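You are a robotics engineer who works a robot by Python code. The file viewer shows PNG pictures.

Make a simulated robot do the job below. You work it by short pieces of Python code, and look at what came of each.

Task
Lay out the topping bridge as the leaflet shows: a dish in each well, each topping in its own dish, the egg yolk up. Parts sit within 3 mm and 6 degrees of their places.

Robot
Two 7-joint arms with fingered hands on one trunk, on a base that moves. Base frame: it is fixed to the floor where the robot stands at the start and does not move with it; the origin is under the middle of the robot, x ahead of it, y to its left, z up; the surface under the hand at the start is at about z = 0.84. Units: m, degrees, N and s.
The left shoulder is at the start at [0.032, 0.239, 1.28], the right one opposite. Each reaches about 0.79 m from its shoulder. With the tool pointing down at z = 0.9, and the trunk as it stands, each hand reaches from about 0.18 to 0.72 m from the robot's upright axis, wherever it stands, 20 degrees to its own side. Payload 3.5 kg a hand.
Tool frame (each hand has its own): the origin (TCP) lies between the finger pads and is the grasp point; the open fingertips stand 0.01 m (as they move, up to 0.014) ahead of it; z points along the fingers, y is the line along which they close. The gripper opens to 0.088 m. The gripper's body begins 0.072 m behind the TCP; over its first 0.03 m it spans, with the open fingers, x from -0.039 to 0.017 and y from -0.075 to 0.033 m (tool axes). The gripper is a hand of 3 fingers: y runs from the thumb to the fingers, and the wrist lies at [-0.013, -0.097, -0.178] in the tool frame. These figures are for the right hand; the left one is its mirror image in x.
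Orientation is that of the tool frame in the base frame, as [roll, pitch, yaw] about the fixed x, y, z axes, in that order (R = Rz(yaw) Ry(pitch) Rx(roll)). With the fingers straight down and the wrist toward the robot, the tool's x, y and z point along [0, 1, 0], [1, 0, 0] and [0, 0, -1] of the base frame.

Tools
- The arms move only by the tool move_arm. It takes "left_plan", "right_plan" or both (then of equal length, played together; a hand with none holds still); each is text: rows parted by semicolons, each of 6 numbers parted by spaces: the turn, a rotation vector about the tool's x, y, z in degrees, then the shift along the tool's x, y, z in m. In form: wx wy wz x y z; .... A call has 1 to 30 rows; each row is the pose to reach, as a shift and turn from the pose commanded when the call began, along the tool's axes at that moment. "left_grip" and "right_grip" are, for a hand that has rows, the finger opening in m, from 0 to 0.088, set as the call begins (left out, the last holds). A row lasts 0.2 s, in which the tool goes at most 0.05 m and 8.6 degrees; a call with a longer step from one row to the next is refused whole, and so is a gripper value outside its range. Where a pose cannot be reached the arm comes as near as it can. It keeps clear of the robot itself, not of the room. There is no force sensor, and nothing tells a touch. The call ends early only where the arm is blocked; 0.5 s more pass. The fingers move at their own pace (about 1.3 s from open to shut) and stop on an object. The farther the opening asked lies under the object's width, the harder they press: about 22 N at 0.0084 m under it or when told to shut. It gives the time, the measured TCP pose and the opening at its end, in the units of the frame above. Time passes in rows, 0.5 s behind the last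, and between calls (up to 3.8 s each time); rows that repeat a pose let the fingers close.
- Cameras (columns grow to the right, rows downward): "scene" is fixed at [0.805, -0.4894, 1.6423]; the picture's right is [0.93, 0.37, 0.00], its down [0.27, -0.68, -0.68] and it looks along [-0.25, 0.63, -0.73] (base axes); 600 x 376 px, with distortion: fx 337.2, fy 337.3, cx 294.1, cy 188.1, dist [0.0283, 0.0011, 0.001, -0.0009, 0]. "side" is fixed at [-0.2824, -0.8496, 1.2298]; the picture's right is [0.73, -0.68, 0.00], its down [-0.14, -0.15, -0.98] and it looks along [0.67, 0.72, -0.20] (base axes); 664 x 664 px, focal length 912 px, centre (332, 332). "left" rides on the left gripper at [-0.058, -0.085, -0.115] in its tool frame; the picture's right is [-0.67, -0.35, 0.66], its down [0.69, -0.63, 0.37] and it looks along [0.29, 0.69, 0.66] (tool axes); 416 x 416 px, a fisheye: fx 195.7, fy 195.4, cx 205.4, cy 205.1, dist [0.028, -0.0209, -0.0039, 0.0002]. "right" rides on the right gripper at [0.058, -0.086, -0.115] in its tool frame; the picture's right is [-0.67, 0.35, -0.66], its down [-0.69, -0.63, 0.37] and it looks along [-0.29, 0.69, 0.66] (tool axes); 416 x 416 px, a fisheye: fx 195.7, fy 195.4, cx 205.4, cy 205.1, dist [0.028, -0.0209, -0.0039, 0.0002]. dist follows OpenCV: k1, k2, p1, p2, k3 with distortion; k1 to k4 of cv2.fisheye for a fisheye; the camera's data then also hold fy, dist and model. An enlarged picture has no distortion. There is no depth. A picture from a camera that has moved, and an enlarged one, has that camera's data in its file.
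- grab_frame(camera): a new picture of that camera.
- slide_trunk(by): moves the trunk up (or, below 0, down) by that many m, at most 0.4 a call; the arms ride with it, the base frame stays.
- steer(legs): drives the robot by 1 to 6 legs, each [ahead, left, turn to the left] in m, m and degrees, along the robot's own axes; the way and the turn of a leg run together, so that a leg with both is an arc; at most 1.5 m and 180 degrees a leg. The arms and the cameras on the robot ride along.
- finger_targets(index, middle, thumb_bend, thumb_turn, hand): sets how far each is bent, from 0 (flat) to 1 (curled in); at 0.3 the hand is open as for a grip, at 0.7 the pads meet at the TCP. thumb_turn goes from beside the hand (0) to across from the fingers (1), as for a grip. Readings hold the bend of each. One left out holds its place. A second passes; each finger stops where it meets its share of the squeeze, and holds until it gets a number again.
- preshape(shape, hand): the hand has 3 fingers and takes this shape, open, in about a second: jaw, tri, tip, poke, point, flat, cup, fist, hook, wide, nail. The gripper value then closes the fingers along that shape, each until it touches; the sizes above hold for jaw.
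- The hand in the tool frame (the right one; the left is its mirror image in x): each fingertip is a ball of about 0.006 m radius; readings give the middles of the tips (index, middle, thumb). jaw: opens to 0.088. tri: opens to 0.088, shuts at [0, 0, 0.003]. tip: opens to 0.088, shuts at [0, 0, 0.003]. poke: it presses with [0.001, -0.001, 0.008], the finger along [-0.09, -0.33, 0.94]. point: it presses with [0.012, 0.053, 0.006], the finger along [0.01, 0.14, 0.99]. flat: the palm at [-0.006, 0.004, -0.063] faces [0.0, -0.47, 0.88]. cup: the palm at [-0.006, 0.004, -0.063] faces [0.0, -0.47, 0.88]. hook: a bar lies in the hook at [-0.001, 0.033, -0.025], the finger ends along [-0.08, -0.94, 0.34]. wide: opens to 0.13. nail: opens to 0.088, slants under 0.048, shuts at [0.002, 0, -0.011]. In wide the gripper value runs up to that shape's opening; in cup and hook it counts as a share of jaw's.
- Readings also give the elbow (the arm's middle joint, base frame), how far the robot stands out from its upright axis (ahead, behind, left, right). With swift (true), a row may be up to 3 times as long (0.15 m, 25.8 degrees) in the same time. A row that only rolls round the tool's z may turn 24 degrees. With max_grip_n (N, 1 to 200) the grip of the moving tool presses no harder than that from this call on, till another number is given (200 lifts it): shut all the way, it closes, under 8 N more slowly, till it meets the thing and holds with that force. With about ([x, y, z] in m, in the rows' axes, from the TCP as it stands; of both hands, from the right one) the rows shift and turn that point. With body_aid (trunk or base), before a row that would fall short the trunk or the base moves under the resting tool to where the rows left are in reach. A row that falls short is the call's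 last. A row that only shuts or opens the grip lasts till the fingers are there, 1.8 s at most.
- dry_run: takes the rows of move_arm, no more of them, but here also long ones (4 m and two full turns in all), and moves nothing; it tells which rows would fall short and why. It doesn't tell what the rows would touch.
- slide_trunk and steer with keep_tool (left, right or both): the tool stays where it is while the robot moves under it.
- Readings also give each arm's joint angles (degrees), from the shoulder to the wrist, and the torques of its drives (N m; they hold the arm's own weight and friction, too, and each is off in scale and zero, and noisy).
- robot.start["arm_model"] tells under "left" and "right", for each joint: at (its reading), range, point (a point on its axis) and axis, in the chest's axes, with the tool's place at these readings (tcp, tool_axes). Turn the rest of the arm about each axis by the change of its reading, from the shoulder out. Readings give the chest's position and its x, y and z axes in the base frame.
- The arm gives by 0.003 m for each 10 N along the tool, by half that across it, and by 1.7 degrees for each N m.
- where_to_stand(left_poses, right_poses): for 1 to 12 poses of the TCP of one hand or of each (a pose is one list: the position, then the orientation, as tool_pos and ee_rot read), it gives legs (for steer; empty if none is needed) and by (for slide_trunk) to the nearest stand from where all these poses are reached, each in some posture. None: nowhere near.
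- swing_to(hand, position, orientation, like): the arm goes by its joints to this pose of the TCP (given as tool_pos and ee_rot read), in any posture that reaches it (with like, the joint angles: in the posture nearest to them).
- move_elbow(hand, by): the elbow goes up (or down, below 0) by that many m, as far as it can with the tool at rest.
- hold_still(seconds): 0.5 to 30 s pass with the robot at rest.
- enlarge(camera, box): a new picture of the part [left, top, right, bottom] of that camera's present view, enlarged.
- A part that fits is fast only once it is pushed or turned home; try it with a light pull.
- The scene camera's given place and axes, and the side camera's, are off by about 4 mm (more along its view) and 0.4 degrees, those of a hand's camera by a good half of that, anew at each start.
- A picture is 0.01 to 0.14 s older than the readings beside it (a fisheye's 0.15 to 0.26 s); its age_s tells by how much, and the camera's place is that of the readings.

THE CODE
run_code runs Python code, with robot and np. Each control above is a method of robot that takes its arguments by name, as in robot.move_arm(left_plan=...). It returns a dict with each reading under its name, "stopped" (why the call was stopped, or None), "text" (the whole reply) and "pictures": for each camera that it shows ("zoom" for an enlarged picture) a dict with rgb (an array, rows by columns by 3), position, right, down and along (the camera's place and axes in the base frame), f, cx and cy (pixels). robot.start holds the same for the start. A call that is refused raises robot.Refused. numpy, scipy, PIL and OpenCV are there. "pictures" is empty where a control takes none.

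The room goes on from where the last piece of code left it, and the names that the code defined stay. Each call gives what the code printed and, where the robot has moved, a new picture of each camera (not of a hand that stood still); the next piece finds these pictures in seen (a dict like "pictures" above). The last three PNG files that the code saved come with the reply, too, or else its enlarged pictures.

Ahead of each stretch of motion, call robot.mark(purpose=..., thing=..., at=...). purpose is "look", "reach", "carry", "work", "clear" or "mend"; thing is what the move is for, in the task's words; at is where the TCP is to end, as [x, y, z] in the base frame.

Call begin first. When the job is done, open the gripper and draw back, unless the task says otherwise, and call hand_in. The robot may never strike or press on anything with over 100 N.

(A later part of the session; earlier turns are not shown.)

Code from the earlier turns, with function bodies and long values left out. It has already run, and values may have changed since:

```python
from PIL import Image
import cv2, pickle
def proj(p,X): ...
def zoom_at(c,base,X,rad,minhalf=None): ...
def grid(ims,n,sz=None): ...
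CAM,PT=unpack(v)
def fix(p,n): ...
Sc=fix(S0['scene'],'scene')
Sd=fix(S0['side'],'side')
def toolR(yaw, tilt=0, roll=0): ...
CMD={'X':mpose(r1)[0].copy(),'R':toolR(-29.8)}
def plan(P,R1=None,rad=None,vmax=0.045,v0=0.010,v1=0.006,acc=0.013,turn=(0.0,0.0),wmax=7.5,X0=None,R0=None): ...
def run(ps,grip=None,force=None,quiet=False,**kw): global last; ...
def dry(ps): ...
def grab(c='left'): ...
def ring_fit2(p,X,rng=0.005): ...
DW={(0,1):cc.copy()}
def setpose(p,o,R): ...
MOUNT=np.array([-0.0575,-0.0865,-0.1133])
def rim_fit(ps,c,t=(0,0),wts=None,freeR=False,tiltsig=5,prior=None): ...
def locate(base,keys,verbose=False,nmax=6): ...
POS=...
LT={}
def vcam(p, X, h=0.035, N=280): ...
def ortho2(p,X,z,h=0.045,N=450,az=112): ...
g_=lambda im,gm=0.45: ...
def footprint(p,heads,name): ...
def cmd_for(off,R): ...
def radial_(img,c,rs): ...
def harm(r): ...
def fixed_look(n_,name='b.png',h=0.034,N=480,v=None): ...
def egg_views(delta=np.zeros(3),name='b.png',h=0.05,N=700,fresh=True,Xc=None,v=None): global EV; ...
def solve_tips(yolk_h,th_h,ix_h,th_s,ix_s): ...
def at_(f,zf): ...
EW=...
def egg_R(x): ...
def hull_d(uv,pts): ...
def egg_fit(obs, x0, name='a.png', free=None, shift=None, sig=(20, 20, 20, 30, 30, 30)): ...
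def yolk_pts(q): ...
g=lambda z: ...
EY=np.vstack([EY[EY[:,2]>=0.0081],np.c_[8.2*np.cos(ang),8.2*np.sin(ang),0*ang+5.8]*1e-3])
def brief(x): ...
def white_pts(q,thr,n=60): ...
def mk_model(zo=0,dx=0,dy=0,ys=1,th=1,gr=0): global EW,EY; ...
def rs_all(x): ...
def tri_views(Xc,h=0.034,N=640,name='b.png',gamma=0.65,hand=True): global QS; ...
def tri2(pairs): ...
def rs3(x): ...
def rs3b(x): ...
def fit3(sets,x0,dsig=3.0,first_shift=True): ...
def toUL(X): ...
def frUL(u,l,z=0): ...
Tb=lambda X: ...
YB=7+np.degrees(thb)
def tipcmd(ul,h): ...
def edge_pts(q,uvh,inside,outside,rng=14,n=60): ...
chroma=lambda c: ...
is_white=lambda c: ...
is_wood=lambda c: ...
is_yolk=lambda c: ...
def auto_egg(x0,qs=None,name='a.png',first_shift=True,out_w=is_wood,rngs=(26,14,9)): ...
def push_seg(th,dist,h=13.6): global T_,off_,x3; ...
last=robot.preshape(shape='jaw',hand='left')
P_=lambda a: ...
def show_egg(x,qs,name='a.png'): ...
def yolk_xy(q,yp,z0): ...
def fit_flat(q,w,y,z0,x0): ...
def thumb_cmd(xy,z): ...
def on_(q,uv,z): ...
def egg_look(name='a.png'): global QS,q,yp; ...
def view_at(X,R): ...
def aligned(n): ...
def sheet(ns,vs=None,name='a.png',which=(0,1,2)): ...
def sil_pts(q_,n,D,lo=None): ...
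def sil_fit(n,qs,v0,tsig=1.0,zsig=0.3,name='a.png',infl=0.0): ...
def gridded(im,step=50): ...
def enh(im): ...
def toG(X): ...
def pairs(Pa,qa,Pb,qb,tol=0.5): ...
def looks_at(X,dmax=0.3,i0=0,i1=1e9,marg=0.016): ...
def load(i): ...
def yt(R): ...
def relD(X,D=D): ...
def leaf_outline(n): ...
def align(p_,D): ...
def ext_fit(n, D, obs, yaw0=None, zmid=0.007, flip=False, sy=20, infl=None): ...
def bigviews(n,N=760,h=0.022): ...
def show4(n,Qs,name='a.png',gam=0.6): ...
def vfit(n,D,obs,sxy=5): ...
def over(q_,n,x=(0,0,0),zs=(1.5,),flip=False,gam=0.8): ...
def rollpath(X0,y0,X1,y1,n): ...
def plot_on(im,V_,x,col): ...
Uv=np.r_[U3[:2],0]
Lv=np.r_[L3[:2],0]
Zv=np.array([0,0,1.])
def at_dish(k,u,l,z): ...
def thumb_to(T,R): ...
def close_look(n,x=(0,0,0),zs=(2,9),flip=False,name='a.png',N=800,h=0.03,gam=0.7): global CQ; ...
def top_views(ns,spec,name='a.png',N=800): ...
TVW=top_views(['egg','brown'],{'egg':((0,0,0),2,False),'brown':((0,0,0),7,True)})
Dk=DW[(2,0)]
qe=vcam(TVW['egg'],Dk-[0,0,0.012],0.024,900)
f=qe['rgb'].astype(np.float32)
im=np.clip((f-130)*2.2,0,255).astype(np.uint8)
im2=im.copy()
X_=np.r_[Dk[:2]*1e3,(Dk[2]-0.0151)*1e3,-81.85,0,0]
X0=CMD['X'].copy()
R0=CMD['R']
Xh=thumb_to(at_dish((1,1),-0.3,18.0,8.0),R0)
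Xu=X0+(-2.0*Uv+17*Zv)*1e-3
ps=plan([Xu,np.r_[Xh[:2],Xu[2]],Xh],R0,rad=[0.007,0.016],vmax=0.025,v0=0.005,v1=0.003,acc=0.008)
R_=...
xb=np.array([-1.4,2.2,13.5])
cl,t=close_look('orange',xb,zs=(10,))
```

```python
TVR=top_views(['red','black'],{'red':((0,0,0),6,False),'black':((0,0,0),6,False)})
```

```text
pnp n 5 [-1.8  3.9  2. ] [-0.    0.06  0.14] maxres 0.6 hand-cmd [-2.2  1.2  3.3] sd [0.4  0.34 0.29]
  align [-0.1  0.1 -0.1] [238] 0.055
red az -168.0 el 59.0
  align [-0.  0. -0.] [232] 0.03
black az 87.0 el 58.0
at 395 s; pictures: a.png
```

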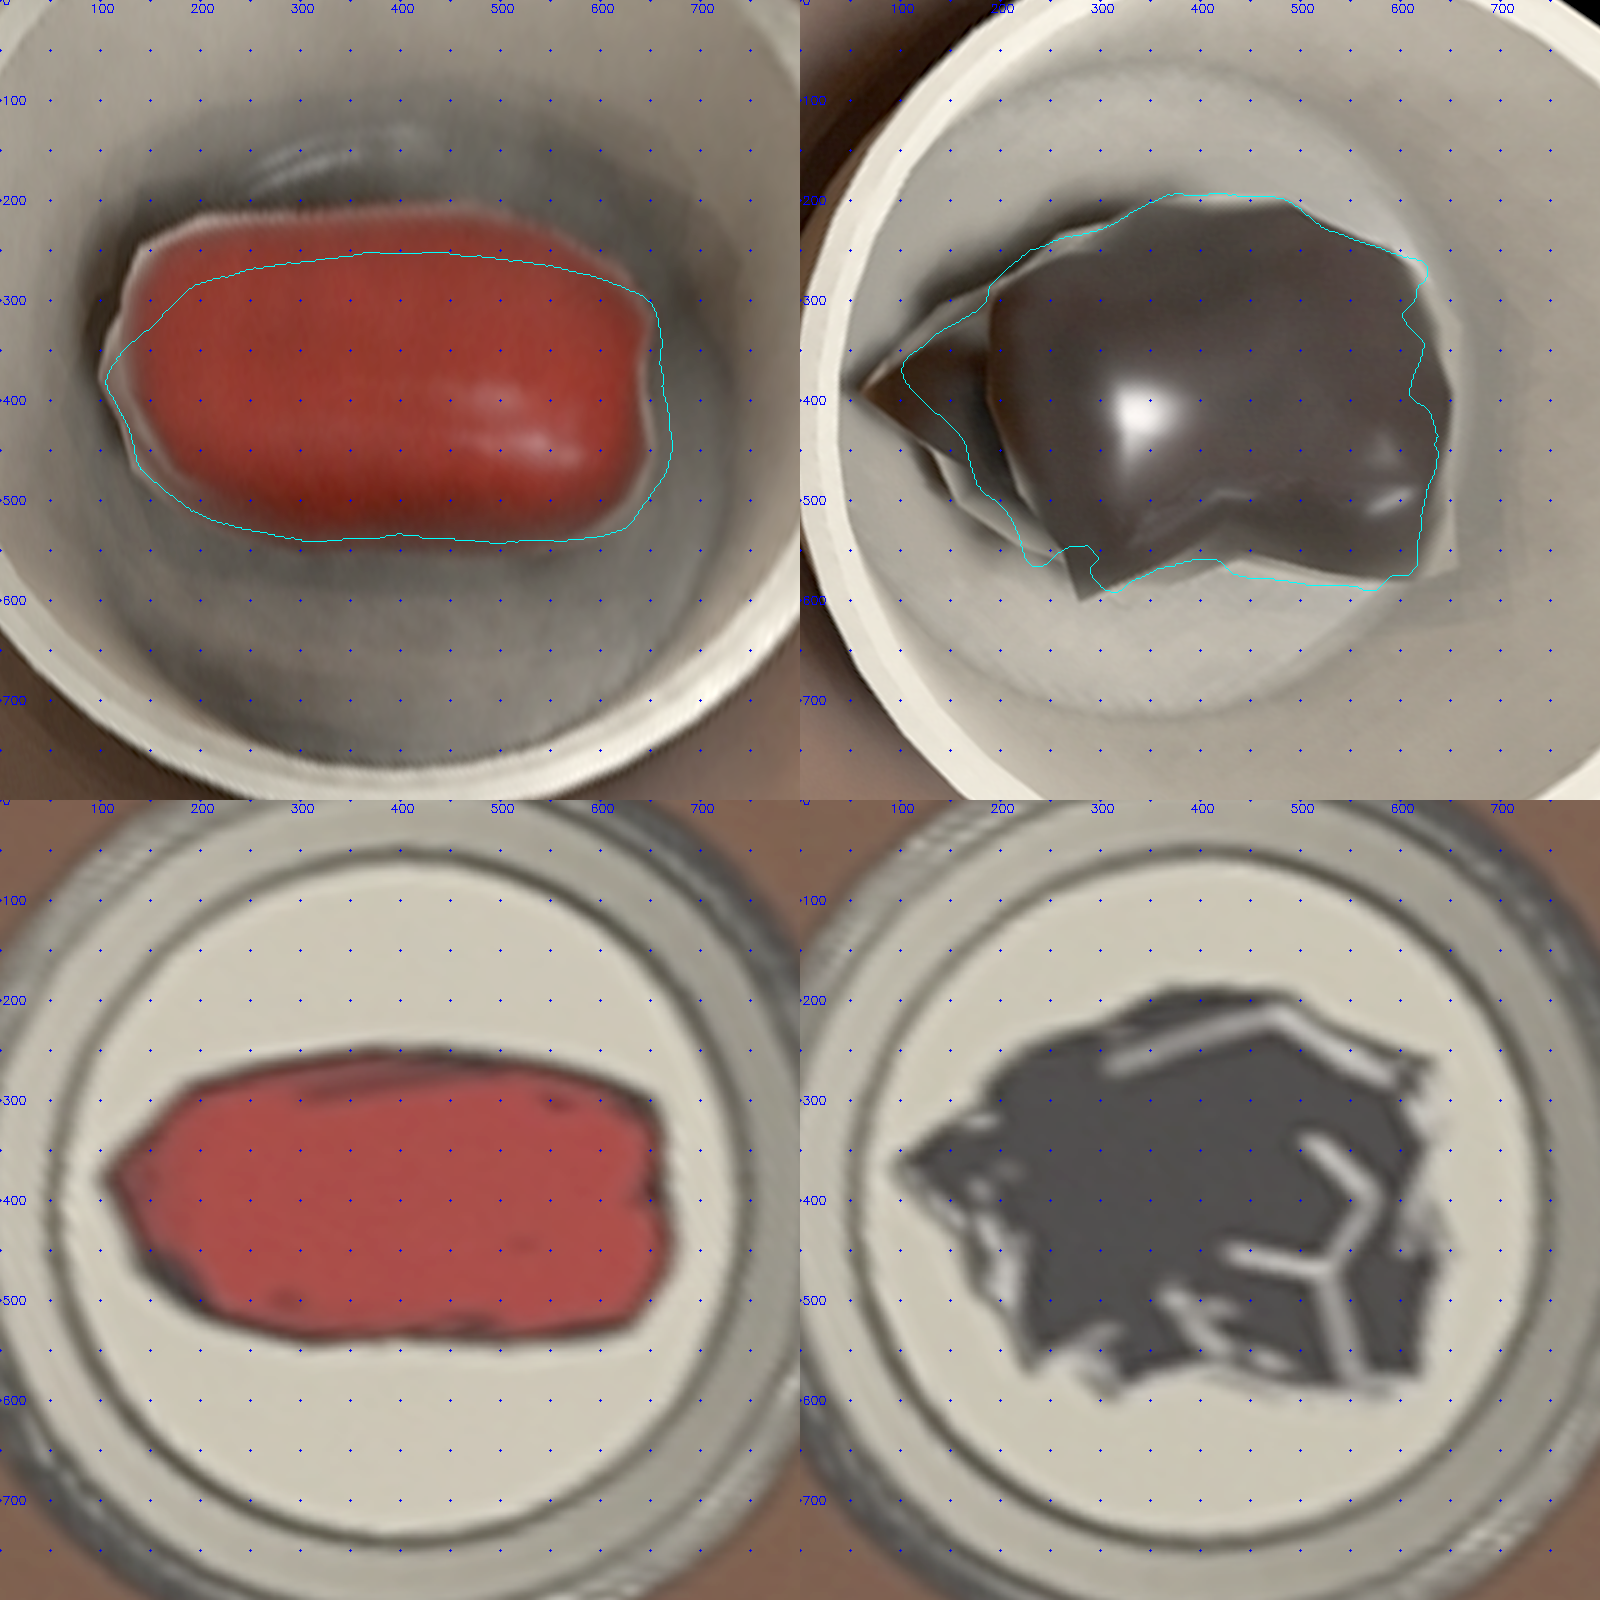

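```python
X0=CMD['X'].copy(); R0=CMD['R']
Xa=X0+(0.2*Lv-2.3*Zv)*1e-3; Xb=Xa+(0.3*Uv-1.2*Lv)*1e-3; Xc_=Xb+(2.6*Uv-1.6*Lv)*1e-3
ps=[(X0+(Xa-X0)*0.6,R0),(Xa,R0),(Xb,R0),((Xb+Xc_)/2,R0),(Xc_,R0)]
Q_before=CQ
r=run(ps)
cl,t=close_look('orange',(0,0,0),zs=(10,))
```

```text
t 396.6 rows 5 cmd [0.6005 0.3571 0.9088] err mm [-1.1 -1.8  1.6] deg [0.08 0.12 0.1 ] w 0.0642 q [-29.9, 43.9, 56.9, 81.2, 134.1, -117.5, -44.6] elbow [0.3134, 0.3951, 1.0571]
 pnp n 4 [-1.8  3.2 -0.3] [-0.04  0.02  0.07] maxres 0.4 hand-cmd [-2.5  0.9  2.4] sd [0.37 0.35 0.29]
 dish (U,L,z) free [ 0.   0.  -0.2] on rim height [-0.1  0.1  0. ] tilt [-0.1  0.1] [193] 0.034
 thumb (assumed) [ 2.6 15.4  5.7]
at 397 s; pictures: scene, left, side, a.png, c.png
```

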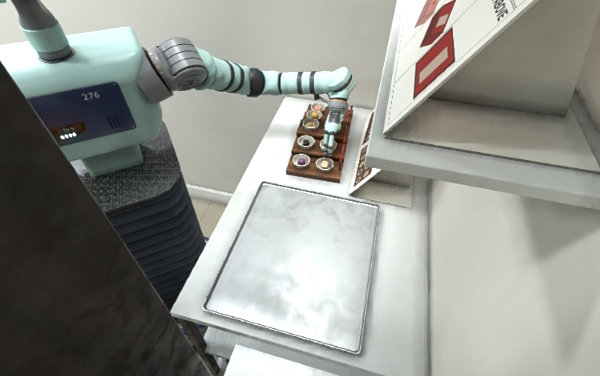

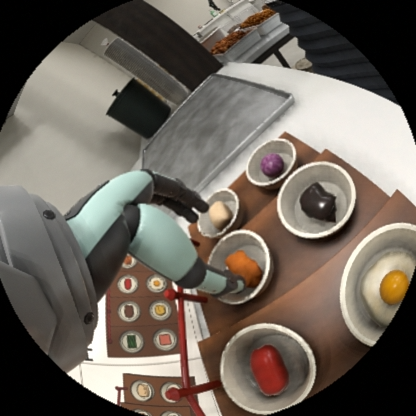

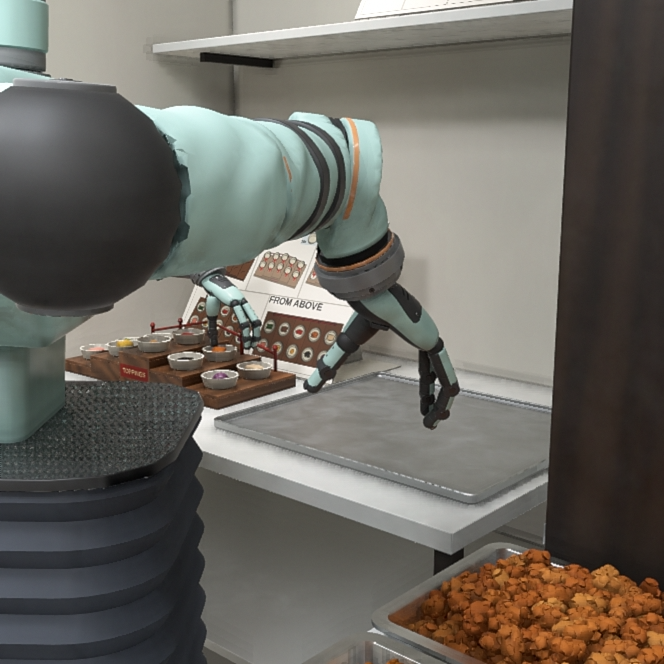

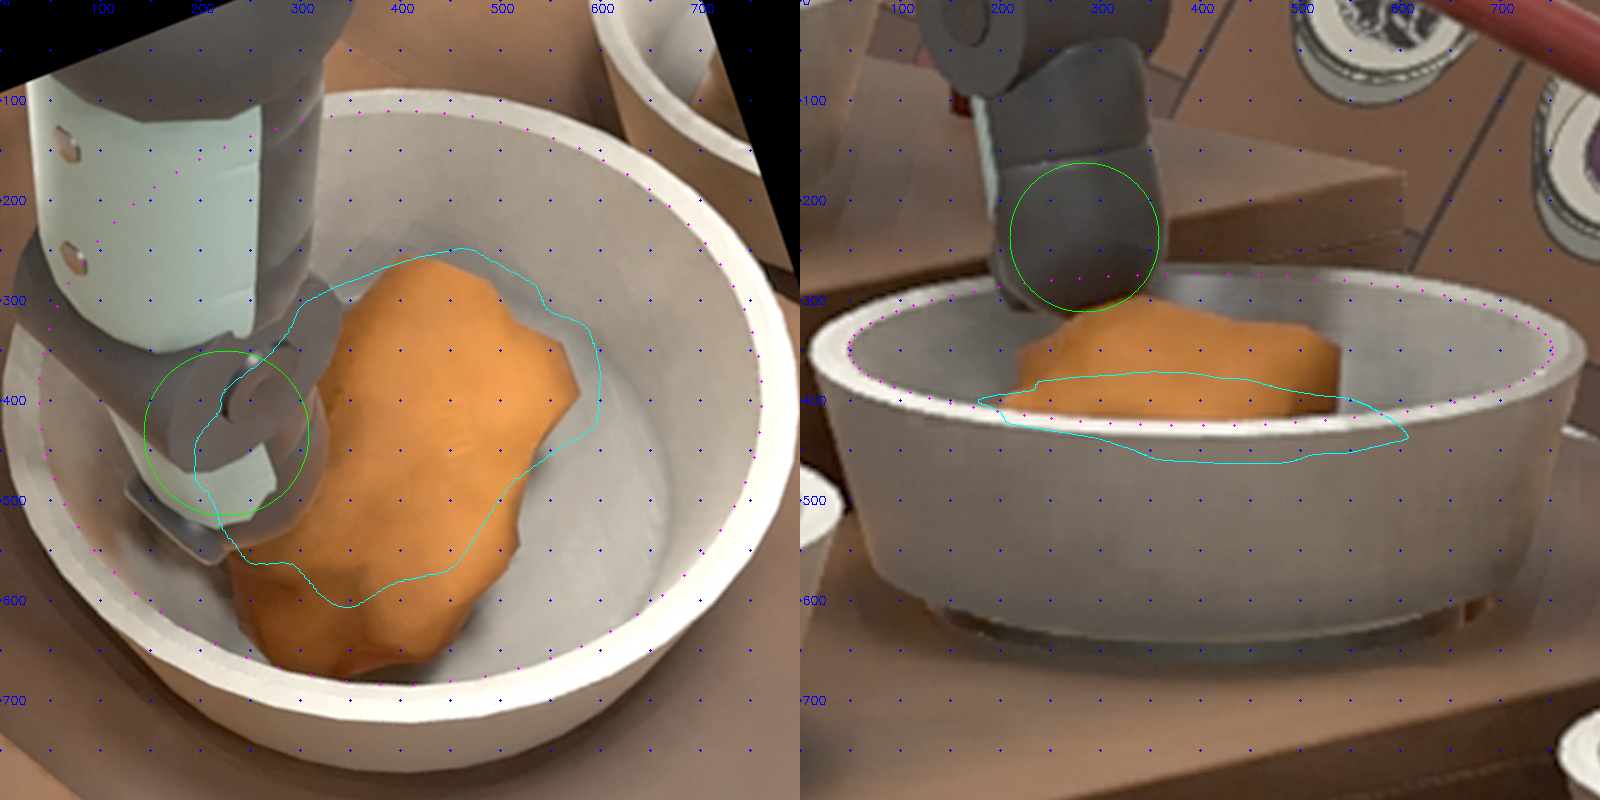

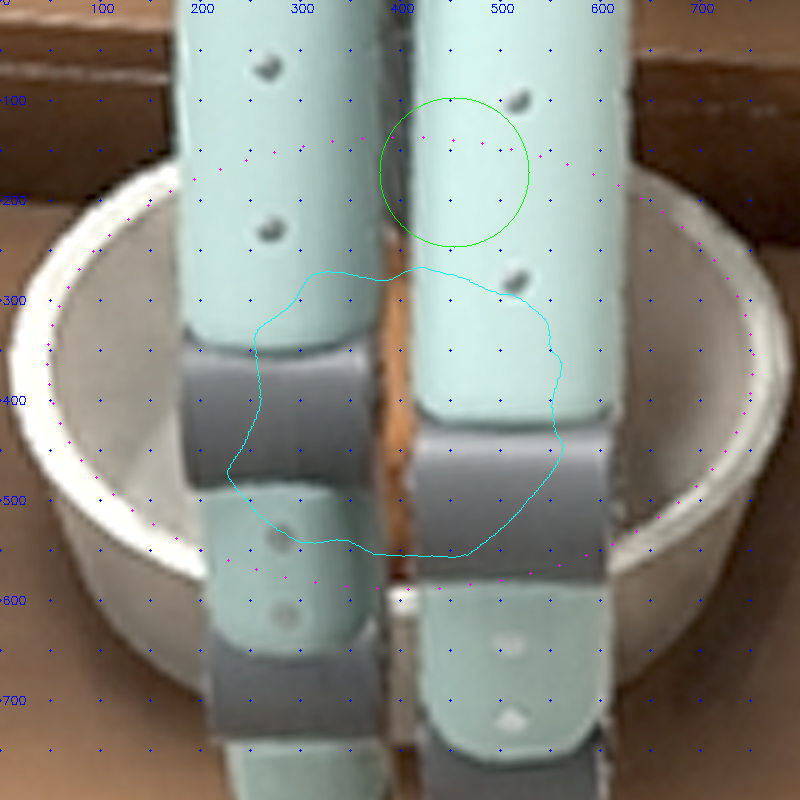

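```python
X0=CMD['X'].copy(); R0=CMD['R']
Xa=X0+(-0.5*Uv-1.4*Lv-0.5*Zv)*1e-3; Xb=Xa+(1.8*Uv-2.0*Lv)*1e-3
ps=[(Xa,R0),((Xa+Xb)/2,R0),(Xb,R0)]
r=run(ps)
cl,t=close_look('orange',(0,0,0),zs=(10,))
```

```text
t 397.4 rows 3 cmd [0.6023 0.3539 0.9083] err mm [-0.8 -1.5  2.3] deg [0.08 0.12 0.1 ] w 0.0642 q [-29.5, 44.0, 56.6, 81.3, 133.6, -117.2, -44.5] elbow [0.3143, 0.3974, 1.0569]
 pnp n 4 [-1.5  3.3 -1. ] [-0.03  0.05  0.07] maxres 0.4 hand-cmd [-1.2  0.6  2.3] sd [0.38 0.35 0.29]
 dish (U,L,z) free [ 0.1 -0.3 -0. ] on rim height [ 0.  -0.2  0. ] tilt [-0.  0.] [195] 0.031
 thumb (assumed) [ 3.9 12.   5.2]
at 399 s; pictures: scene, side, a.png, c.png
```

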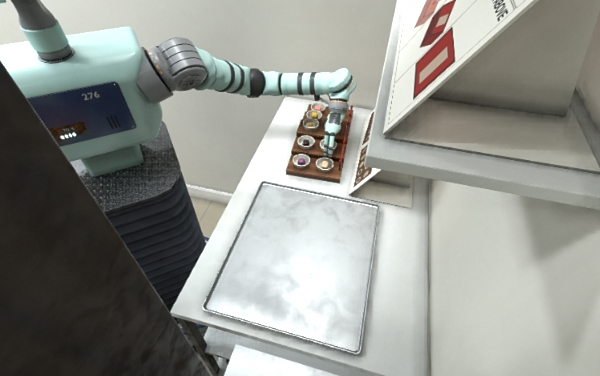

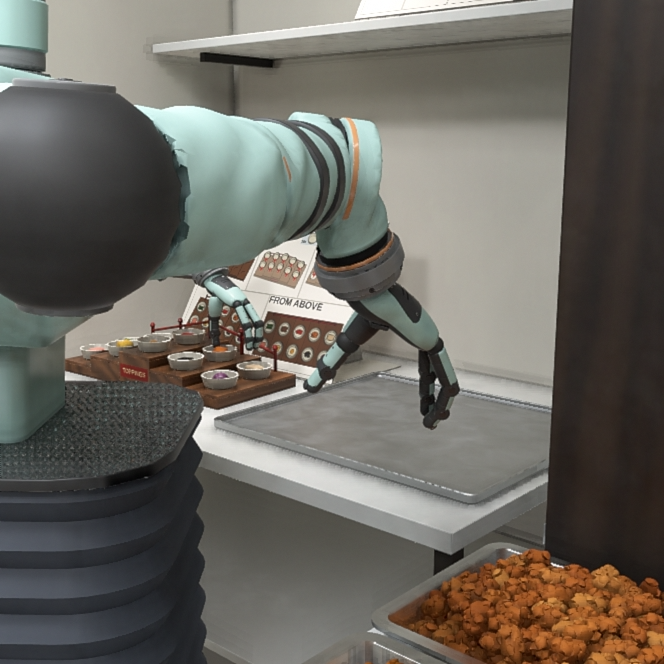

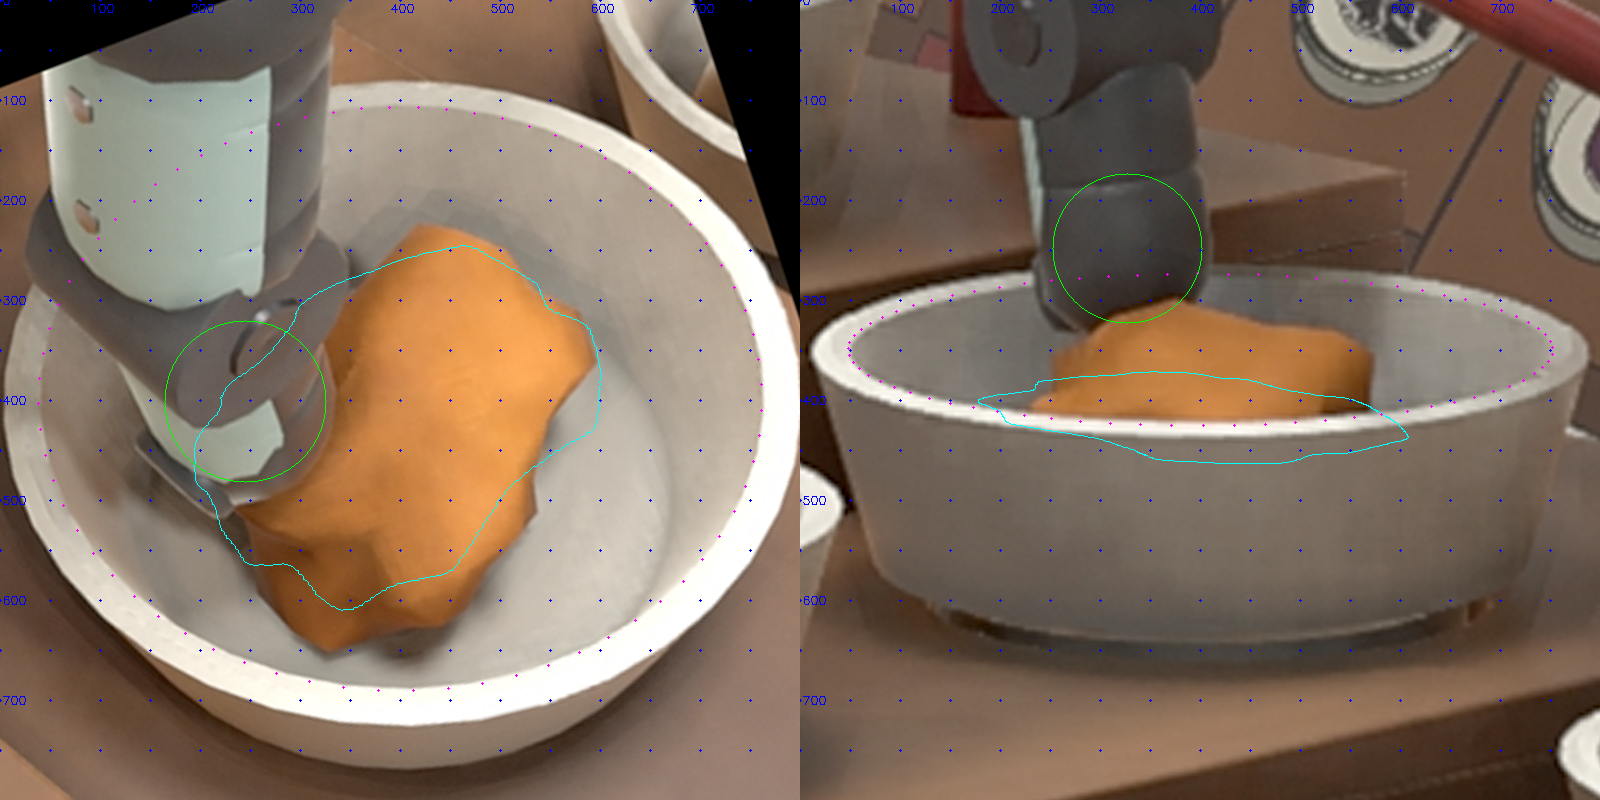

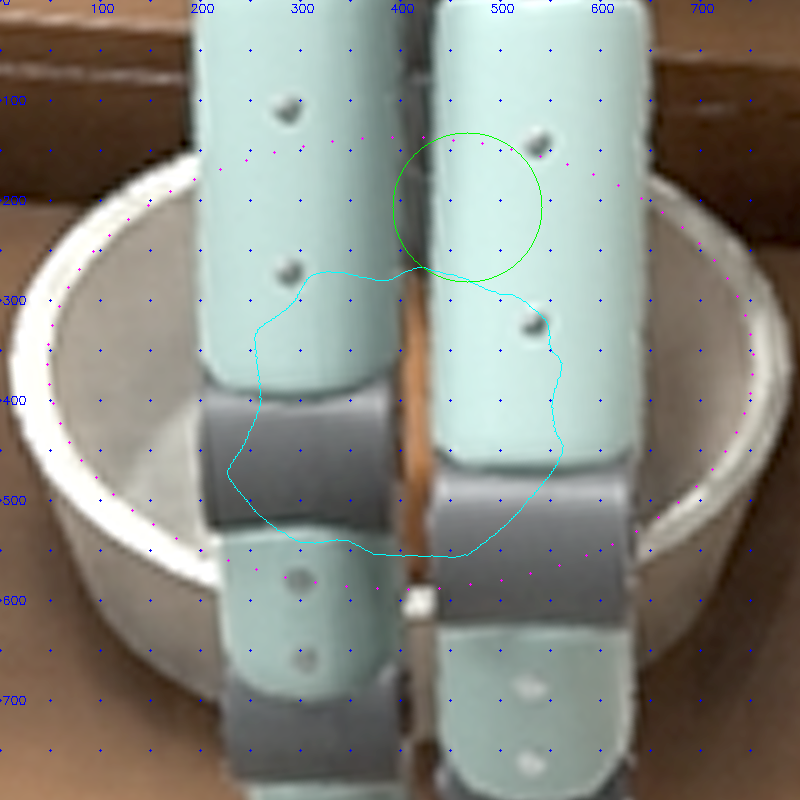

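```python
IHs=np.array([0.0022,0.0007,-0.0008])
def grip_cmd(k,yaw,hc=(-0.0014,0.0002,0.0026)): return DW[k]-toolR(yaw)@IHs-np.array(hc)
def clear_test(X,R,k,w=0.064):
    # coarse finger model (tool mm, z down), returns least clearances to rail, posts, risers, other dishes
    g=(w-0.0503)/0.019; pts=[]
    for x0,ty,dy,py in ((-7,30.6+9.8*g,34.2+7*g,36.3+3.9*g),(8,30.9+8.6*g,41.3+7.5*g,46.8+5*g)):
        for s_ in np.linspace(0,1,4):
            pts+=[(x0,ty+(dy-ty)*s_,4-12*s_,6.5)]
            for e_ in (-3,3): pts+=[(x0+e_,dy+(py-dy)*s_,-8-23*s_,6.2)]
    for s_ in np.linspace(0,1,4):
        for e_ in (-2,2): pts+=[(e_,-(31.8+8.9*g)-(5.7-4*g)*s_,3-19*s_,6.8)]
    pts=np.array(pts); W_=X+[-0.0005,-0.0003,-0.001]+pts[:,:3]@R.T*1e-3; rad=pts[:,3]*1e-3; out={}
    posts=[np.r_[(PT[('w',(c,1))]+0.0516*Uv)[:2],DW[(c,1)][2]] for c in range(5)]
    def segd(a,b): 
        t=np.clip((W_-a)@(b-a)/((b-a)@(b-a)),0,1); return np.linalg.norm(W_-a-t[:,None]*(b-a),axis=1)
    out['rail']=min((segd(posts[c]+[0,0,0.011],posts[c+1]+[0,0,0.011])-rad-0.0025).min() for c in range(4))
    out['post']=min(min((segd(p_-[0,0,0.02],p_+[0,0,0.02])-rad-0.0031).min(),(np.linalg.norm(W_-p_-[0,0,0.0213],axis=1)-rad-0.0052).min()) for p_ in posts)
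    dd=[]
    for j in DW:
        if j==k: continue
        d=W_-DW[j]; dd.append((np.hypot(np.maximum(np.hypot(d[:,0],d[:,1])-0.0287,0),np.maximum(d[:,2],0))-rad).min())
    out['dishes']=min(dd); ds=[]
    for c in range(5):
        cc_=(PT[('w',(c,0))]+PT[('w',(c,1))])/2; d=W_-cc_
        ds.append((np.linalg.norm(np.c_[np.maximum(np.abs(d@Uv)-0.099,0),np.maximum(np.abs(d@Lv)-0.0393,0),np.maximum(d[:,2],0)],axis=1)-rad).min())
    out['steps']=min(ds)
    return {k_:round(float(v)*1e3,1) for k_,v in out.items()}
for k,ys in (((1,0),(-30,-35)),((1,1),(49,47,45,35,33,31)),((2,1),(42,47,52)),((3,1),(36,40,47,50))):
    for y in ys:
        G=grip_cmd(k,y); a=[clear_test(G+[0,0,z],toolR(y),k) for z in np.arange(0,0.05,0.004)]
        print(k,y,{k_:min(x_[k_] for x_ in a) for k_ in a[0]})
```

```text
(1, 0) -30 {'rail': 77.3, 'post': 76.5, 'dishes': 6.8, 'steps': 4.8}
(1, 0) -35 {'rail': 79.5, 'post': 79.8, 'dishes': 10.4, 'steps': 4.8}
(1, 1) 49 {'rail': 6.0, 'post': 9.6, 'dishes': 15.8, 'steps': 0.0}
(1, 1) 47 {'rail': 5.5, 'post': 8.3, 'dishes': 17.4, 'steps': 0.6}
(1, 1) 45 {'rail': 5.1, 'post': 7.0, 'dishes': 16.1, 'steps': 1.3}
(1, 1) 35 {'rail': 1.4, 'post': 1.8, 'dishes': 10.2, 'steps': 4.8}
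(1, 1) 33 {'rail': 0.7, 'post': 1.1, 'dishes': 9.2, 'steps': 4.8}
(1, 1) 31 {'rail': 0.1, 'post': 0.6, 'dishes': 8.2, 'steps': 4.8}
(2, 1) 42 {'rail': 2.5, 'post': 4.2, 'dishes': 15.8, 'steps': 4.8}
(2, 1) 47 {'rail': 3.6, 'post': 7.4, 'dishes': 18.9, 'steps': 4.8}
(2, 1) 52 {'rail': 5.0, 'post': 10.7, 'dishes': 19.8, 'steps': 4.8}
(3, 1) 36 {'rail': 2.8, 'post': 1.2, 'dishes': 12.9, 'steps': 4.8}
(3, 1) 40 {'rail': 3.4, 'post': 3.1, 'dishes': 15.2, 'steps': 4.8}
(3, 1) 47 {'rail': 4.8, 'post': 7.2, 'dishes': 19.5, 'steps': 1.9}
(3, 1) 50 {'rail': 5.6, 'post': 9.1, 'dishes': 18.0, 'steps': 0.4}
at 399 s; pictures: none, as the robot has not moved
```

```python
def grip_cmd(k,yaw,tilt=0,hc=(-0.0014,0.0002,0.0026),up=0.0): return DW[k]-toolR(yaw,tilt)@IHs-np.array(hc)+[0,0,up]
for w_,tl,up in ((0.060,0,0),(0.060,3,0.0005),(0.061,3,0.0005)):
  for k,ys in (((1,1),(48,46,34.5,32.5)),((2,1),(44,48)),((3,1),(38,45))):
    for y in ys:
        G=grip_cmd(k,y,tl,up=up); a=[clear_test(G+[0,0,z],toolR(y,tl),k,w_) for z in np.arange(0,0.05,0.004)]
        print(w_,tl,k,y,{k_:min(x_[k_] for x_ in a) for k_ in a[0]})
X0=CMD['X'].copy(); G=grip_cmd((1,0),-30); Rg=toolR(-30)
ps=plan([X0+(-1.0*Uv+1.5*Lv+22*Zv)*1e-3,np.r_[G[:2],0.930],G],Rg,rad=[0.010,0.012],turn=(0.012,0.022),vmax=0.03,v0=0.005,v1=0.004,acc=0.009)
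for X,R_ in ps: print(X.round(4),yt(R_),clear_test(X,R_,None))
print(dry(ps))
```

```text
0.06 0 (1, 1) 48 {'rail': 6.7, 'post': 9.1, 'dishes': 16.8, 'steps': 0.9}
0.06 0 (1, 1) 46 {'rail': 6.3, 'post': 7.9, 'dishes': 17.4, 'steps': 1.7}
0.06 0 (1, 1) 34.5 {'rail': 2.4, 'post': 2.4, 'dishes': 11.0, 'steps': 4.8}
0.06 0 (1, 1) 32.5 {'rail': 1.7, 'post': 1.8, 'dishes': 10.0, 'steps': 4.8}
0.06 0 (2, 1) 44 {'rail': 4.1, 'post': 5.6, 'dishes': 17.7, 'steps': 4.8}
0.06 0 (2, 1) 48 {'rail': 4.9, 'post': 8.1, 'dishes': 20.2, 'steps': 4.8}
0.06 0 (3, 1) 38 {'rail': 4.2, 'post': 2.7, 'dishes': 14.9, 'steps': 4.8}
0.06 0 (3, 1) 45 {'rail': 5.5, 'post': 6.2, 'dishes': 18.9, 'steps': 3.9}
0.06 3 (1, 1) 48 {'rail': 7.2, 'post': 9.1, 'dishes': 17.0, 'steps': 3.4}
0.06 3 (1, 1) 46 {'rail': 6.7, 'post': 8.0, 'dishes': 17.0, 'steps': 3.9}
0.06 3 (1, 1) 34.5 {'rail': 4.1, 'post': 2.8, 'dishes': 10.3, 'steps': 4.1}
0.06 3 (1, 1) 32.5 {'rail': 3.4, 'post': 2.3, 'dishes': 9.3, 'steps': 4.1}
0.06 3 (2, 1) 44 {'rail': 4.5, 'post': 5.7, 'dishes': 17.3, 'steps': 4.1}
0.06 3 (2, 1) 48 {'rail': 5.4, 'post': 8.1, 'dishes': 19.8, 'steps': 4.1}
0.06 3 (3, 1) 38 {'rail': 4.6, 'post': 3.1, 'dishes': 14.3, 'steps': 4.1}
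0.06 3 (3, 1) 45 {'rail': 5.9, 'post': 6.4, 'dishes': 18.5, 'steps': 3.8}
0.061 3 (1, 1) 48 {'rail': 6.9, 'post': 9.1, 'dishes': 16.9, 'steps': 3.2}
0.061 3 (1, 1) 46 {'rail': 6.4, 'post': 7.9, 'dishes': 16.9, 'steps': 3.8}
0.061 3 (1, 1) 34.5 {'rail': 3.8, 'post': 2.6, 'dishes': 10.1, 'steps': 4.0}
0.061 3 (1, 1) 32.5 {'rail': 3.0, 'post': 2.0, 'dishes': 9.1, 'steps': 4.0}
0.061 3 (2, 1) 44 {'rail': 4.2, 'post': 5.6, 'dishes': 17.1, 'steps': 4.0}
0.061 3 (2, 1) 48 {'rail': 5.1, 'post': 8.1, 'dishes': 19.6, 'steps': 4.0}
0.061 3 (3, 1) 38 {'rail': 4.3, 'post': 2.9, 'dishes': 14.2, 'steps': 4.0}
0.061 3 (3, 1) 45 {'rail': 5.6, 'post': 6.3, 'dishes': 18.3, 'steps': 3.5}
[0.6018 0.3544 0.9166] (-80.0, 5.0) {'rail': 35.8, 'post': 32.7, 'dishes': 5.7, 'steps': 24.9}
[0.5956 0.356  0.9296] (-76.0, 5.0) {'rail': 45.1, 'post': 42.0, 'dishes': 18.9, 'steps': 31.0}
[0.5814 0.358  0.9302] (-69.0, 4.0) {'rail': 52.3, 'post': 51.8, 'dishes': 20.0, 'steps': 29.4}
[0.5695 0.3596 0.9302] (-62.0, 3.0) {'rail': 58.1, 'post': 58.8, 'dishes': 22.5, 'steps': 28.4}
[0.5585 0.3611 0.9302] (-56.0, 3.0) {'rail': 63.7, 'post': 65.3, 'dishes': 20.8, 'steps': 27.8}
[0.5475 0.3626 0.9301] (-49.0, 2.0) {'rail': 69.0, 'post': 71.2, 'dishes': 21.2, 'steps': 27.6}
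[0.5358 0.3642 0.9301] (-42.0, 1.0) {'rail': 74.5, 'post': 73.8, 'dishes': 21.6, 'steps': 27.6}
[0.5224 0.3661 0.9285] (-35.0, 0.0) {'rail': 81.9, 'post': 79.1, 'dishes': 20.9, 'steps': 26.2}
[0.5175 0.3667 0.9128] (-30.0, -0.0) {'rail': 79.8, 'post': 78.3, 'dishes': 7.8, 'steps': 14.9}
[0.5175 0.3667 0.9001] (-30.0, -0.0) {'rail': 78.0, 'post': 77.2, 'dishes': 2.4, 'steps': 10.2}
[0.5175 0.3667 0.8934] (-30.0, -0.0) {'rail': 77.3, 'post': 76.5, 'dishes': 2.4, 'steps': 4.8}
every row is in reach
at 399 s; pictures: scene, side
```

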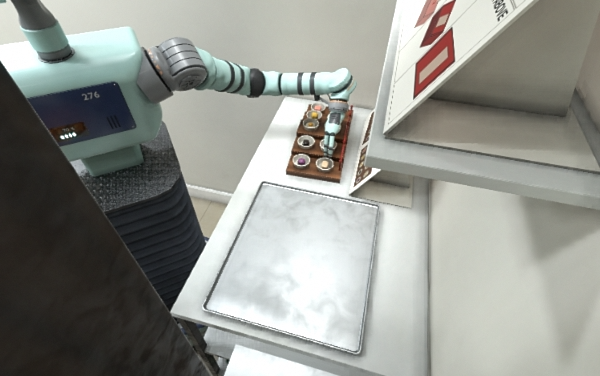

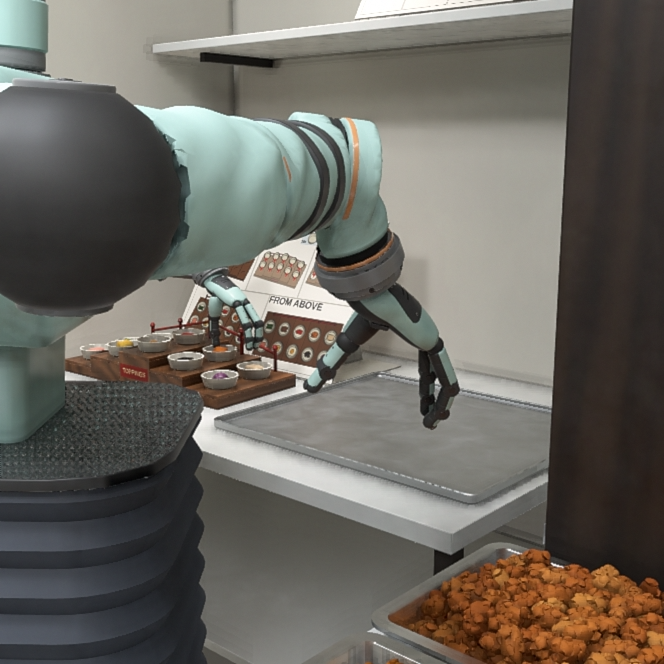

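```python
robot.mark(purpose='mend',thing="the black topping's dish, to turn it square",at=G.tolist())
r=run(ps)
def in_hand(k,name='a.png'):
    D_=DW[k]; P_=grab(); o_,R_=locate(P_,[('p',j) for j in DW if j!=k],nmax=7)
    Xc=D_-[0,0,0.004]; V=setpose(zoom_at('left',P_,Xc,0.05),o_,R_)
    c,s=ring_fit2(V,D_,0.004); cl,t,inf=rim_fit([V],c)
    ih=CMD['R'].T@(cl-(o_-CMD['R']@MOUNT)); print(' dish moved (U,L,z)',relD(cl,D_),'tilt',t.round(1),inf['n'],inf['med'],'in tool',(ih*1e3).round(1),'off grip centre',((ih-IHs)*1e3).round(1))
    Qs=[vcam(V,Xc,0.046,640),vcam(fix(zoom_at('side',Sd,Xc,0.065),'side'),Xc,0.06,640),vcam(fix(zoom_at('scene',Sc,Xc,0.07),'scene'),Xc,0.06,640)]
    Image.fromarray(np.hstack([g_(q_['rgb'],0.7) for q_ in Qs])).save(name); return cl,ih,V
cl,ih,Vb0=in_hand((1,0)); print(last['left_fingertips'])
```

```text
t 402.0 rows 11 cmd [0.5175 0.3667 0.8934] err mm [-2.1 -2.2  2.9] deg [ 0.04 -0.14 -0.1 ] w 0.066 q [-40.1, 14.7, 65.1, 115.6, 98.7, -91.6, -12.9] elbow [0.1658, 0.3531, 1.017]
 pnp n 7 [-1.2  0.4  0.6] [0.07 0.03 0.12] maxres 1.0 hand-cmd [-3.4 -1.2  2.6] sd [0.36 0.41 0.38]
 dish moved (U,L,z) [ 0.4 -0.3 -0.5] tilt [-0.1 -0.2] [137] 0.04 in tool [ 4.4  2.1 -0.3] off grip centre [2.2 1.4 0.5]
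[[-0.0044, 0.039, 0.0026], [0.0102, 0.0386, 0.0034], [-0.0012, -0.0394, 0.0033]]
at 402 s; pictures: scene, left, side, a.png
```

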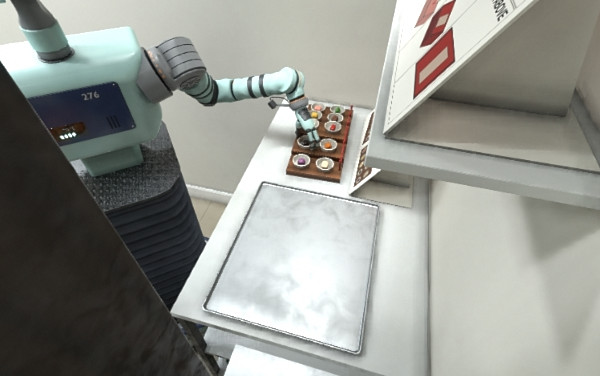

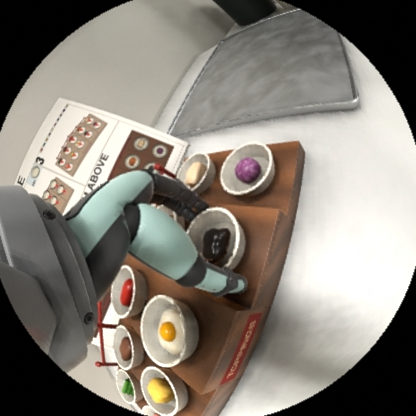

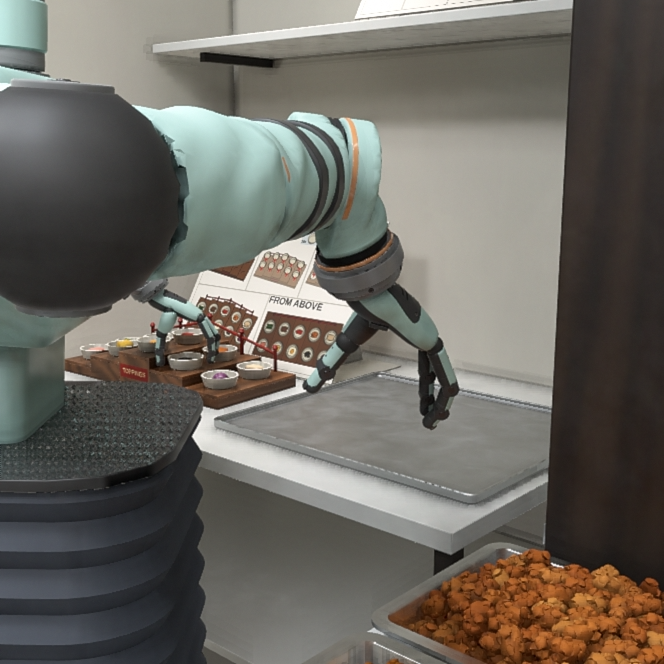

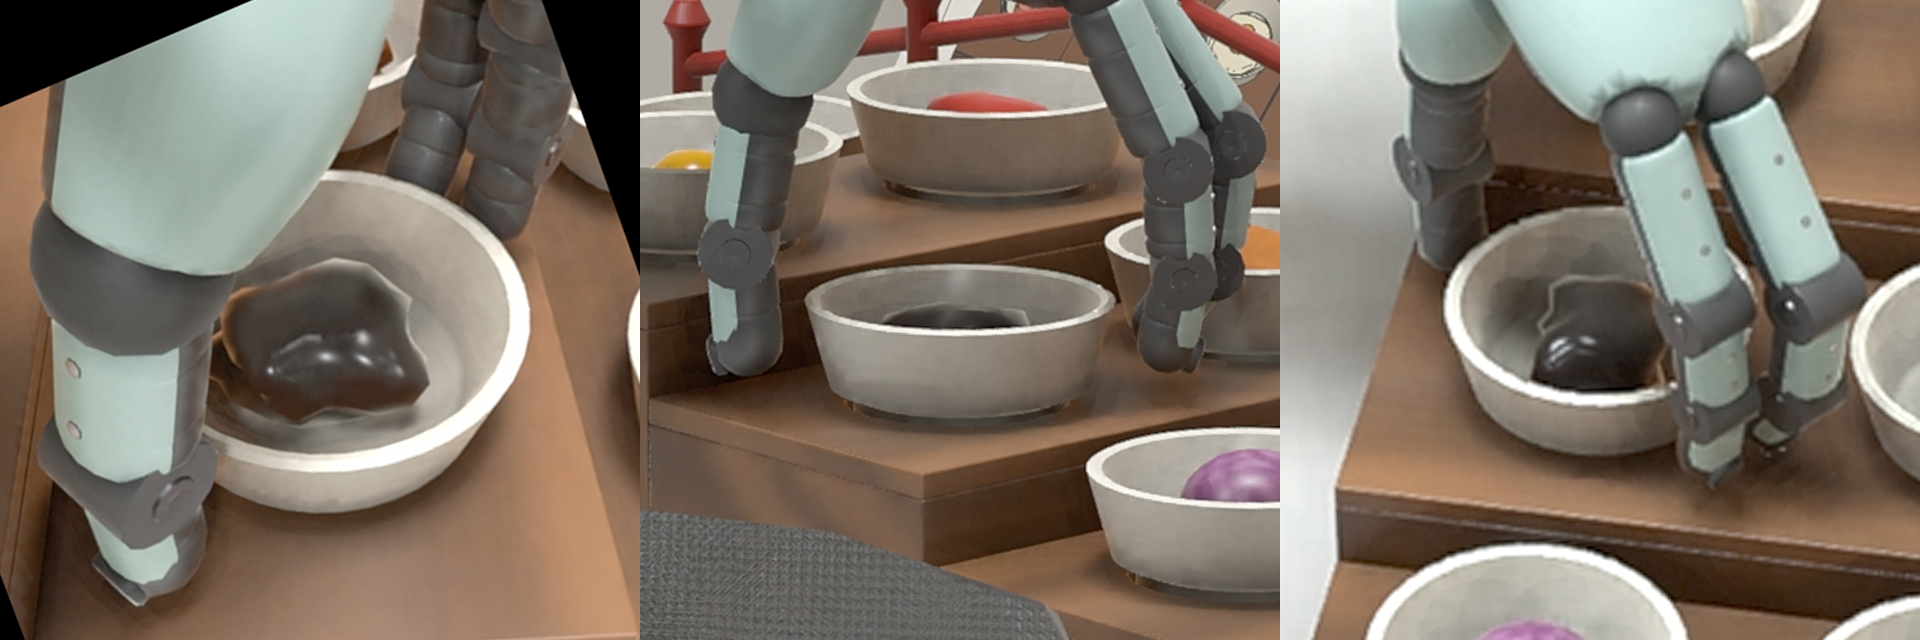

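```python
X1=CMD['X']+CMD['R']@np.array([0.0015,0.0007,0]); 
r=run([(X1,CMD['R'])]*2,grip=0.046,force=3); print(r['left_fingertips'])
cl,ih,Vb1=in_hand((1,0))
```

```text
t 402.8 rows 2 cmd [0.5189 0.3677 0.8934] err mm [-1.8 -1.6  1.6] deg [ 0.04 -0.14 -0.1 ] w 0.0525 q [-39.9, 15.1, 65.1, 115.1, 98.7, -91.6, -13.1] elbow [0.1651, 0.352, 1.0158]
[[-0.005, 0.0313, 0.0033], [0.0091, 0.0318, 0.0026], [-0.0003, -0.0339, 0.0013]]
 pnp n 7 [-0.4  1.  -0.3] [-0.01 -0.01  0.19] maxres 0.4 hand-cmd [-2.4 -0.4  1.9] sd [0.33 0.38 0.36]
 dish moved (U,L,z) [ 1.2 -0.8 -0.1] tilt [-0.   0.5] [142] 0.049 in tool [ 1.9  2.  -1.4] off grip centre [-0.3  1.3 -0.6]
at 403 s; pictures: scene, left, side, a.png
```

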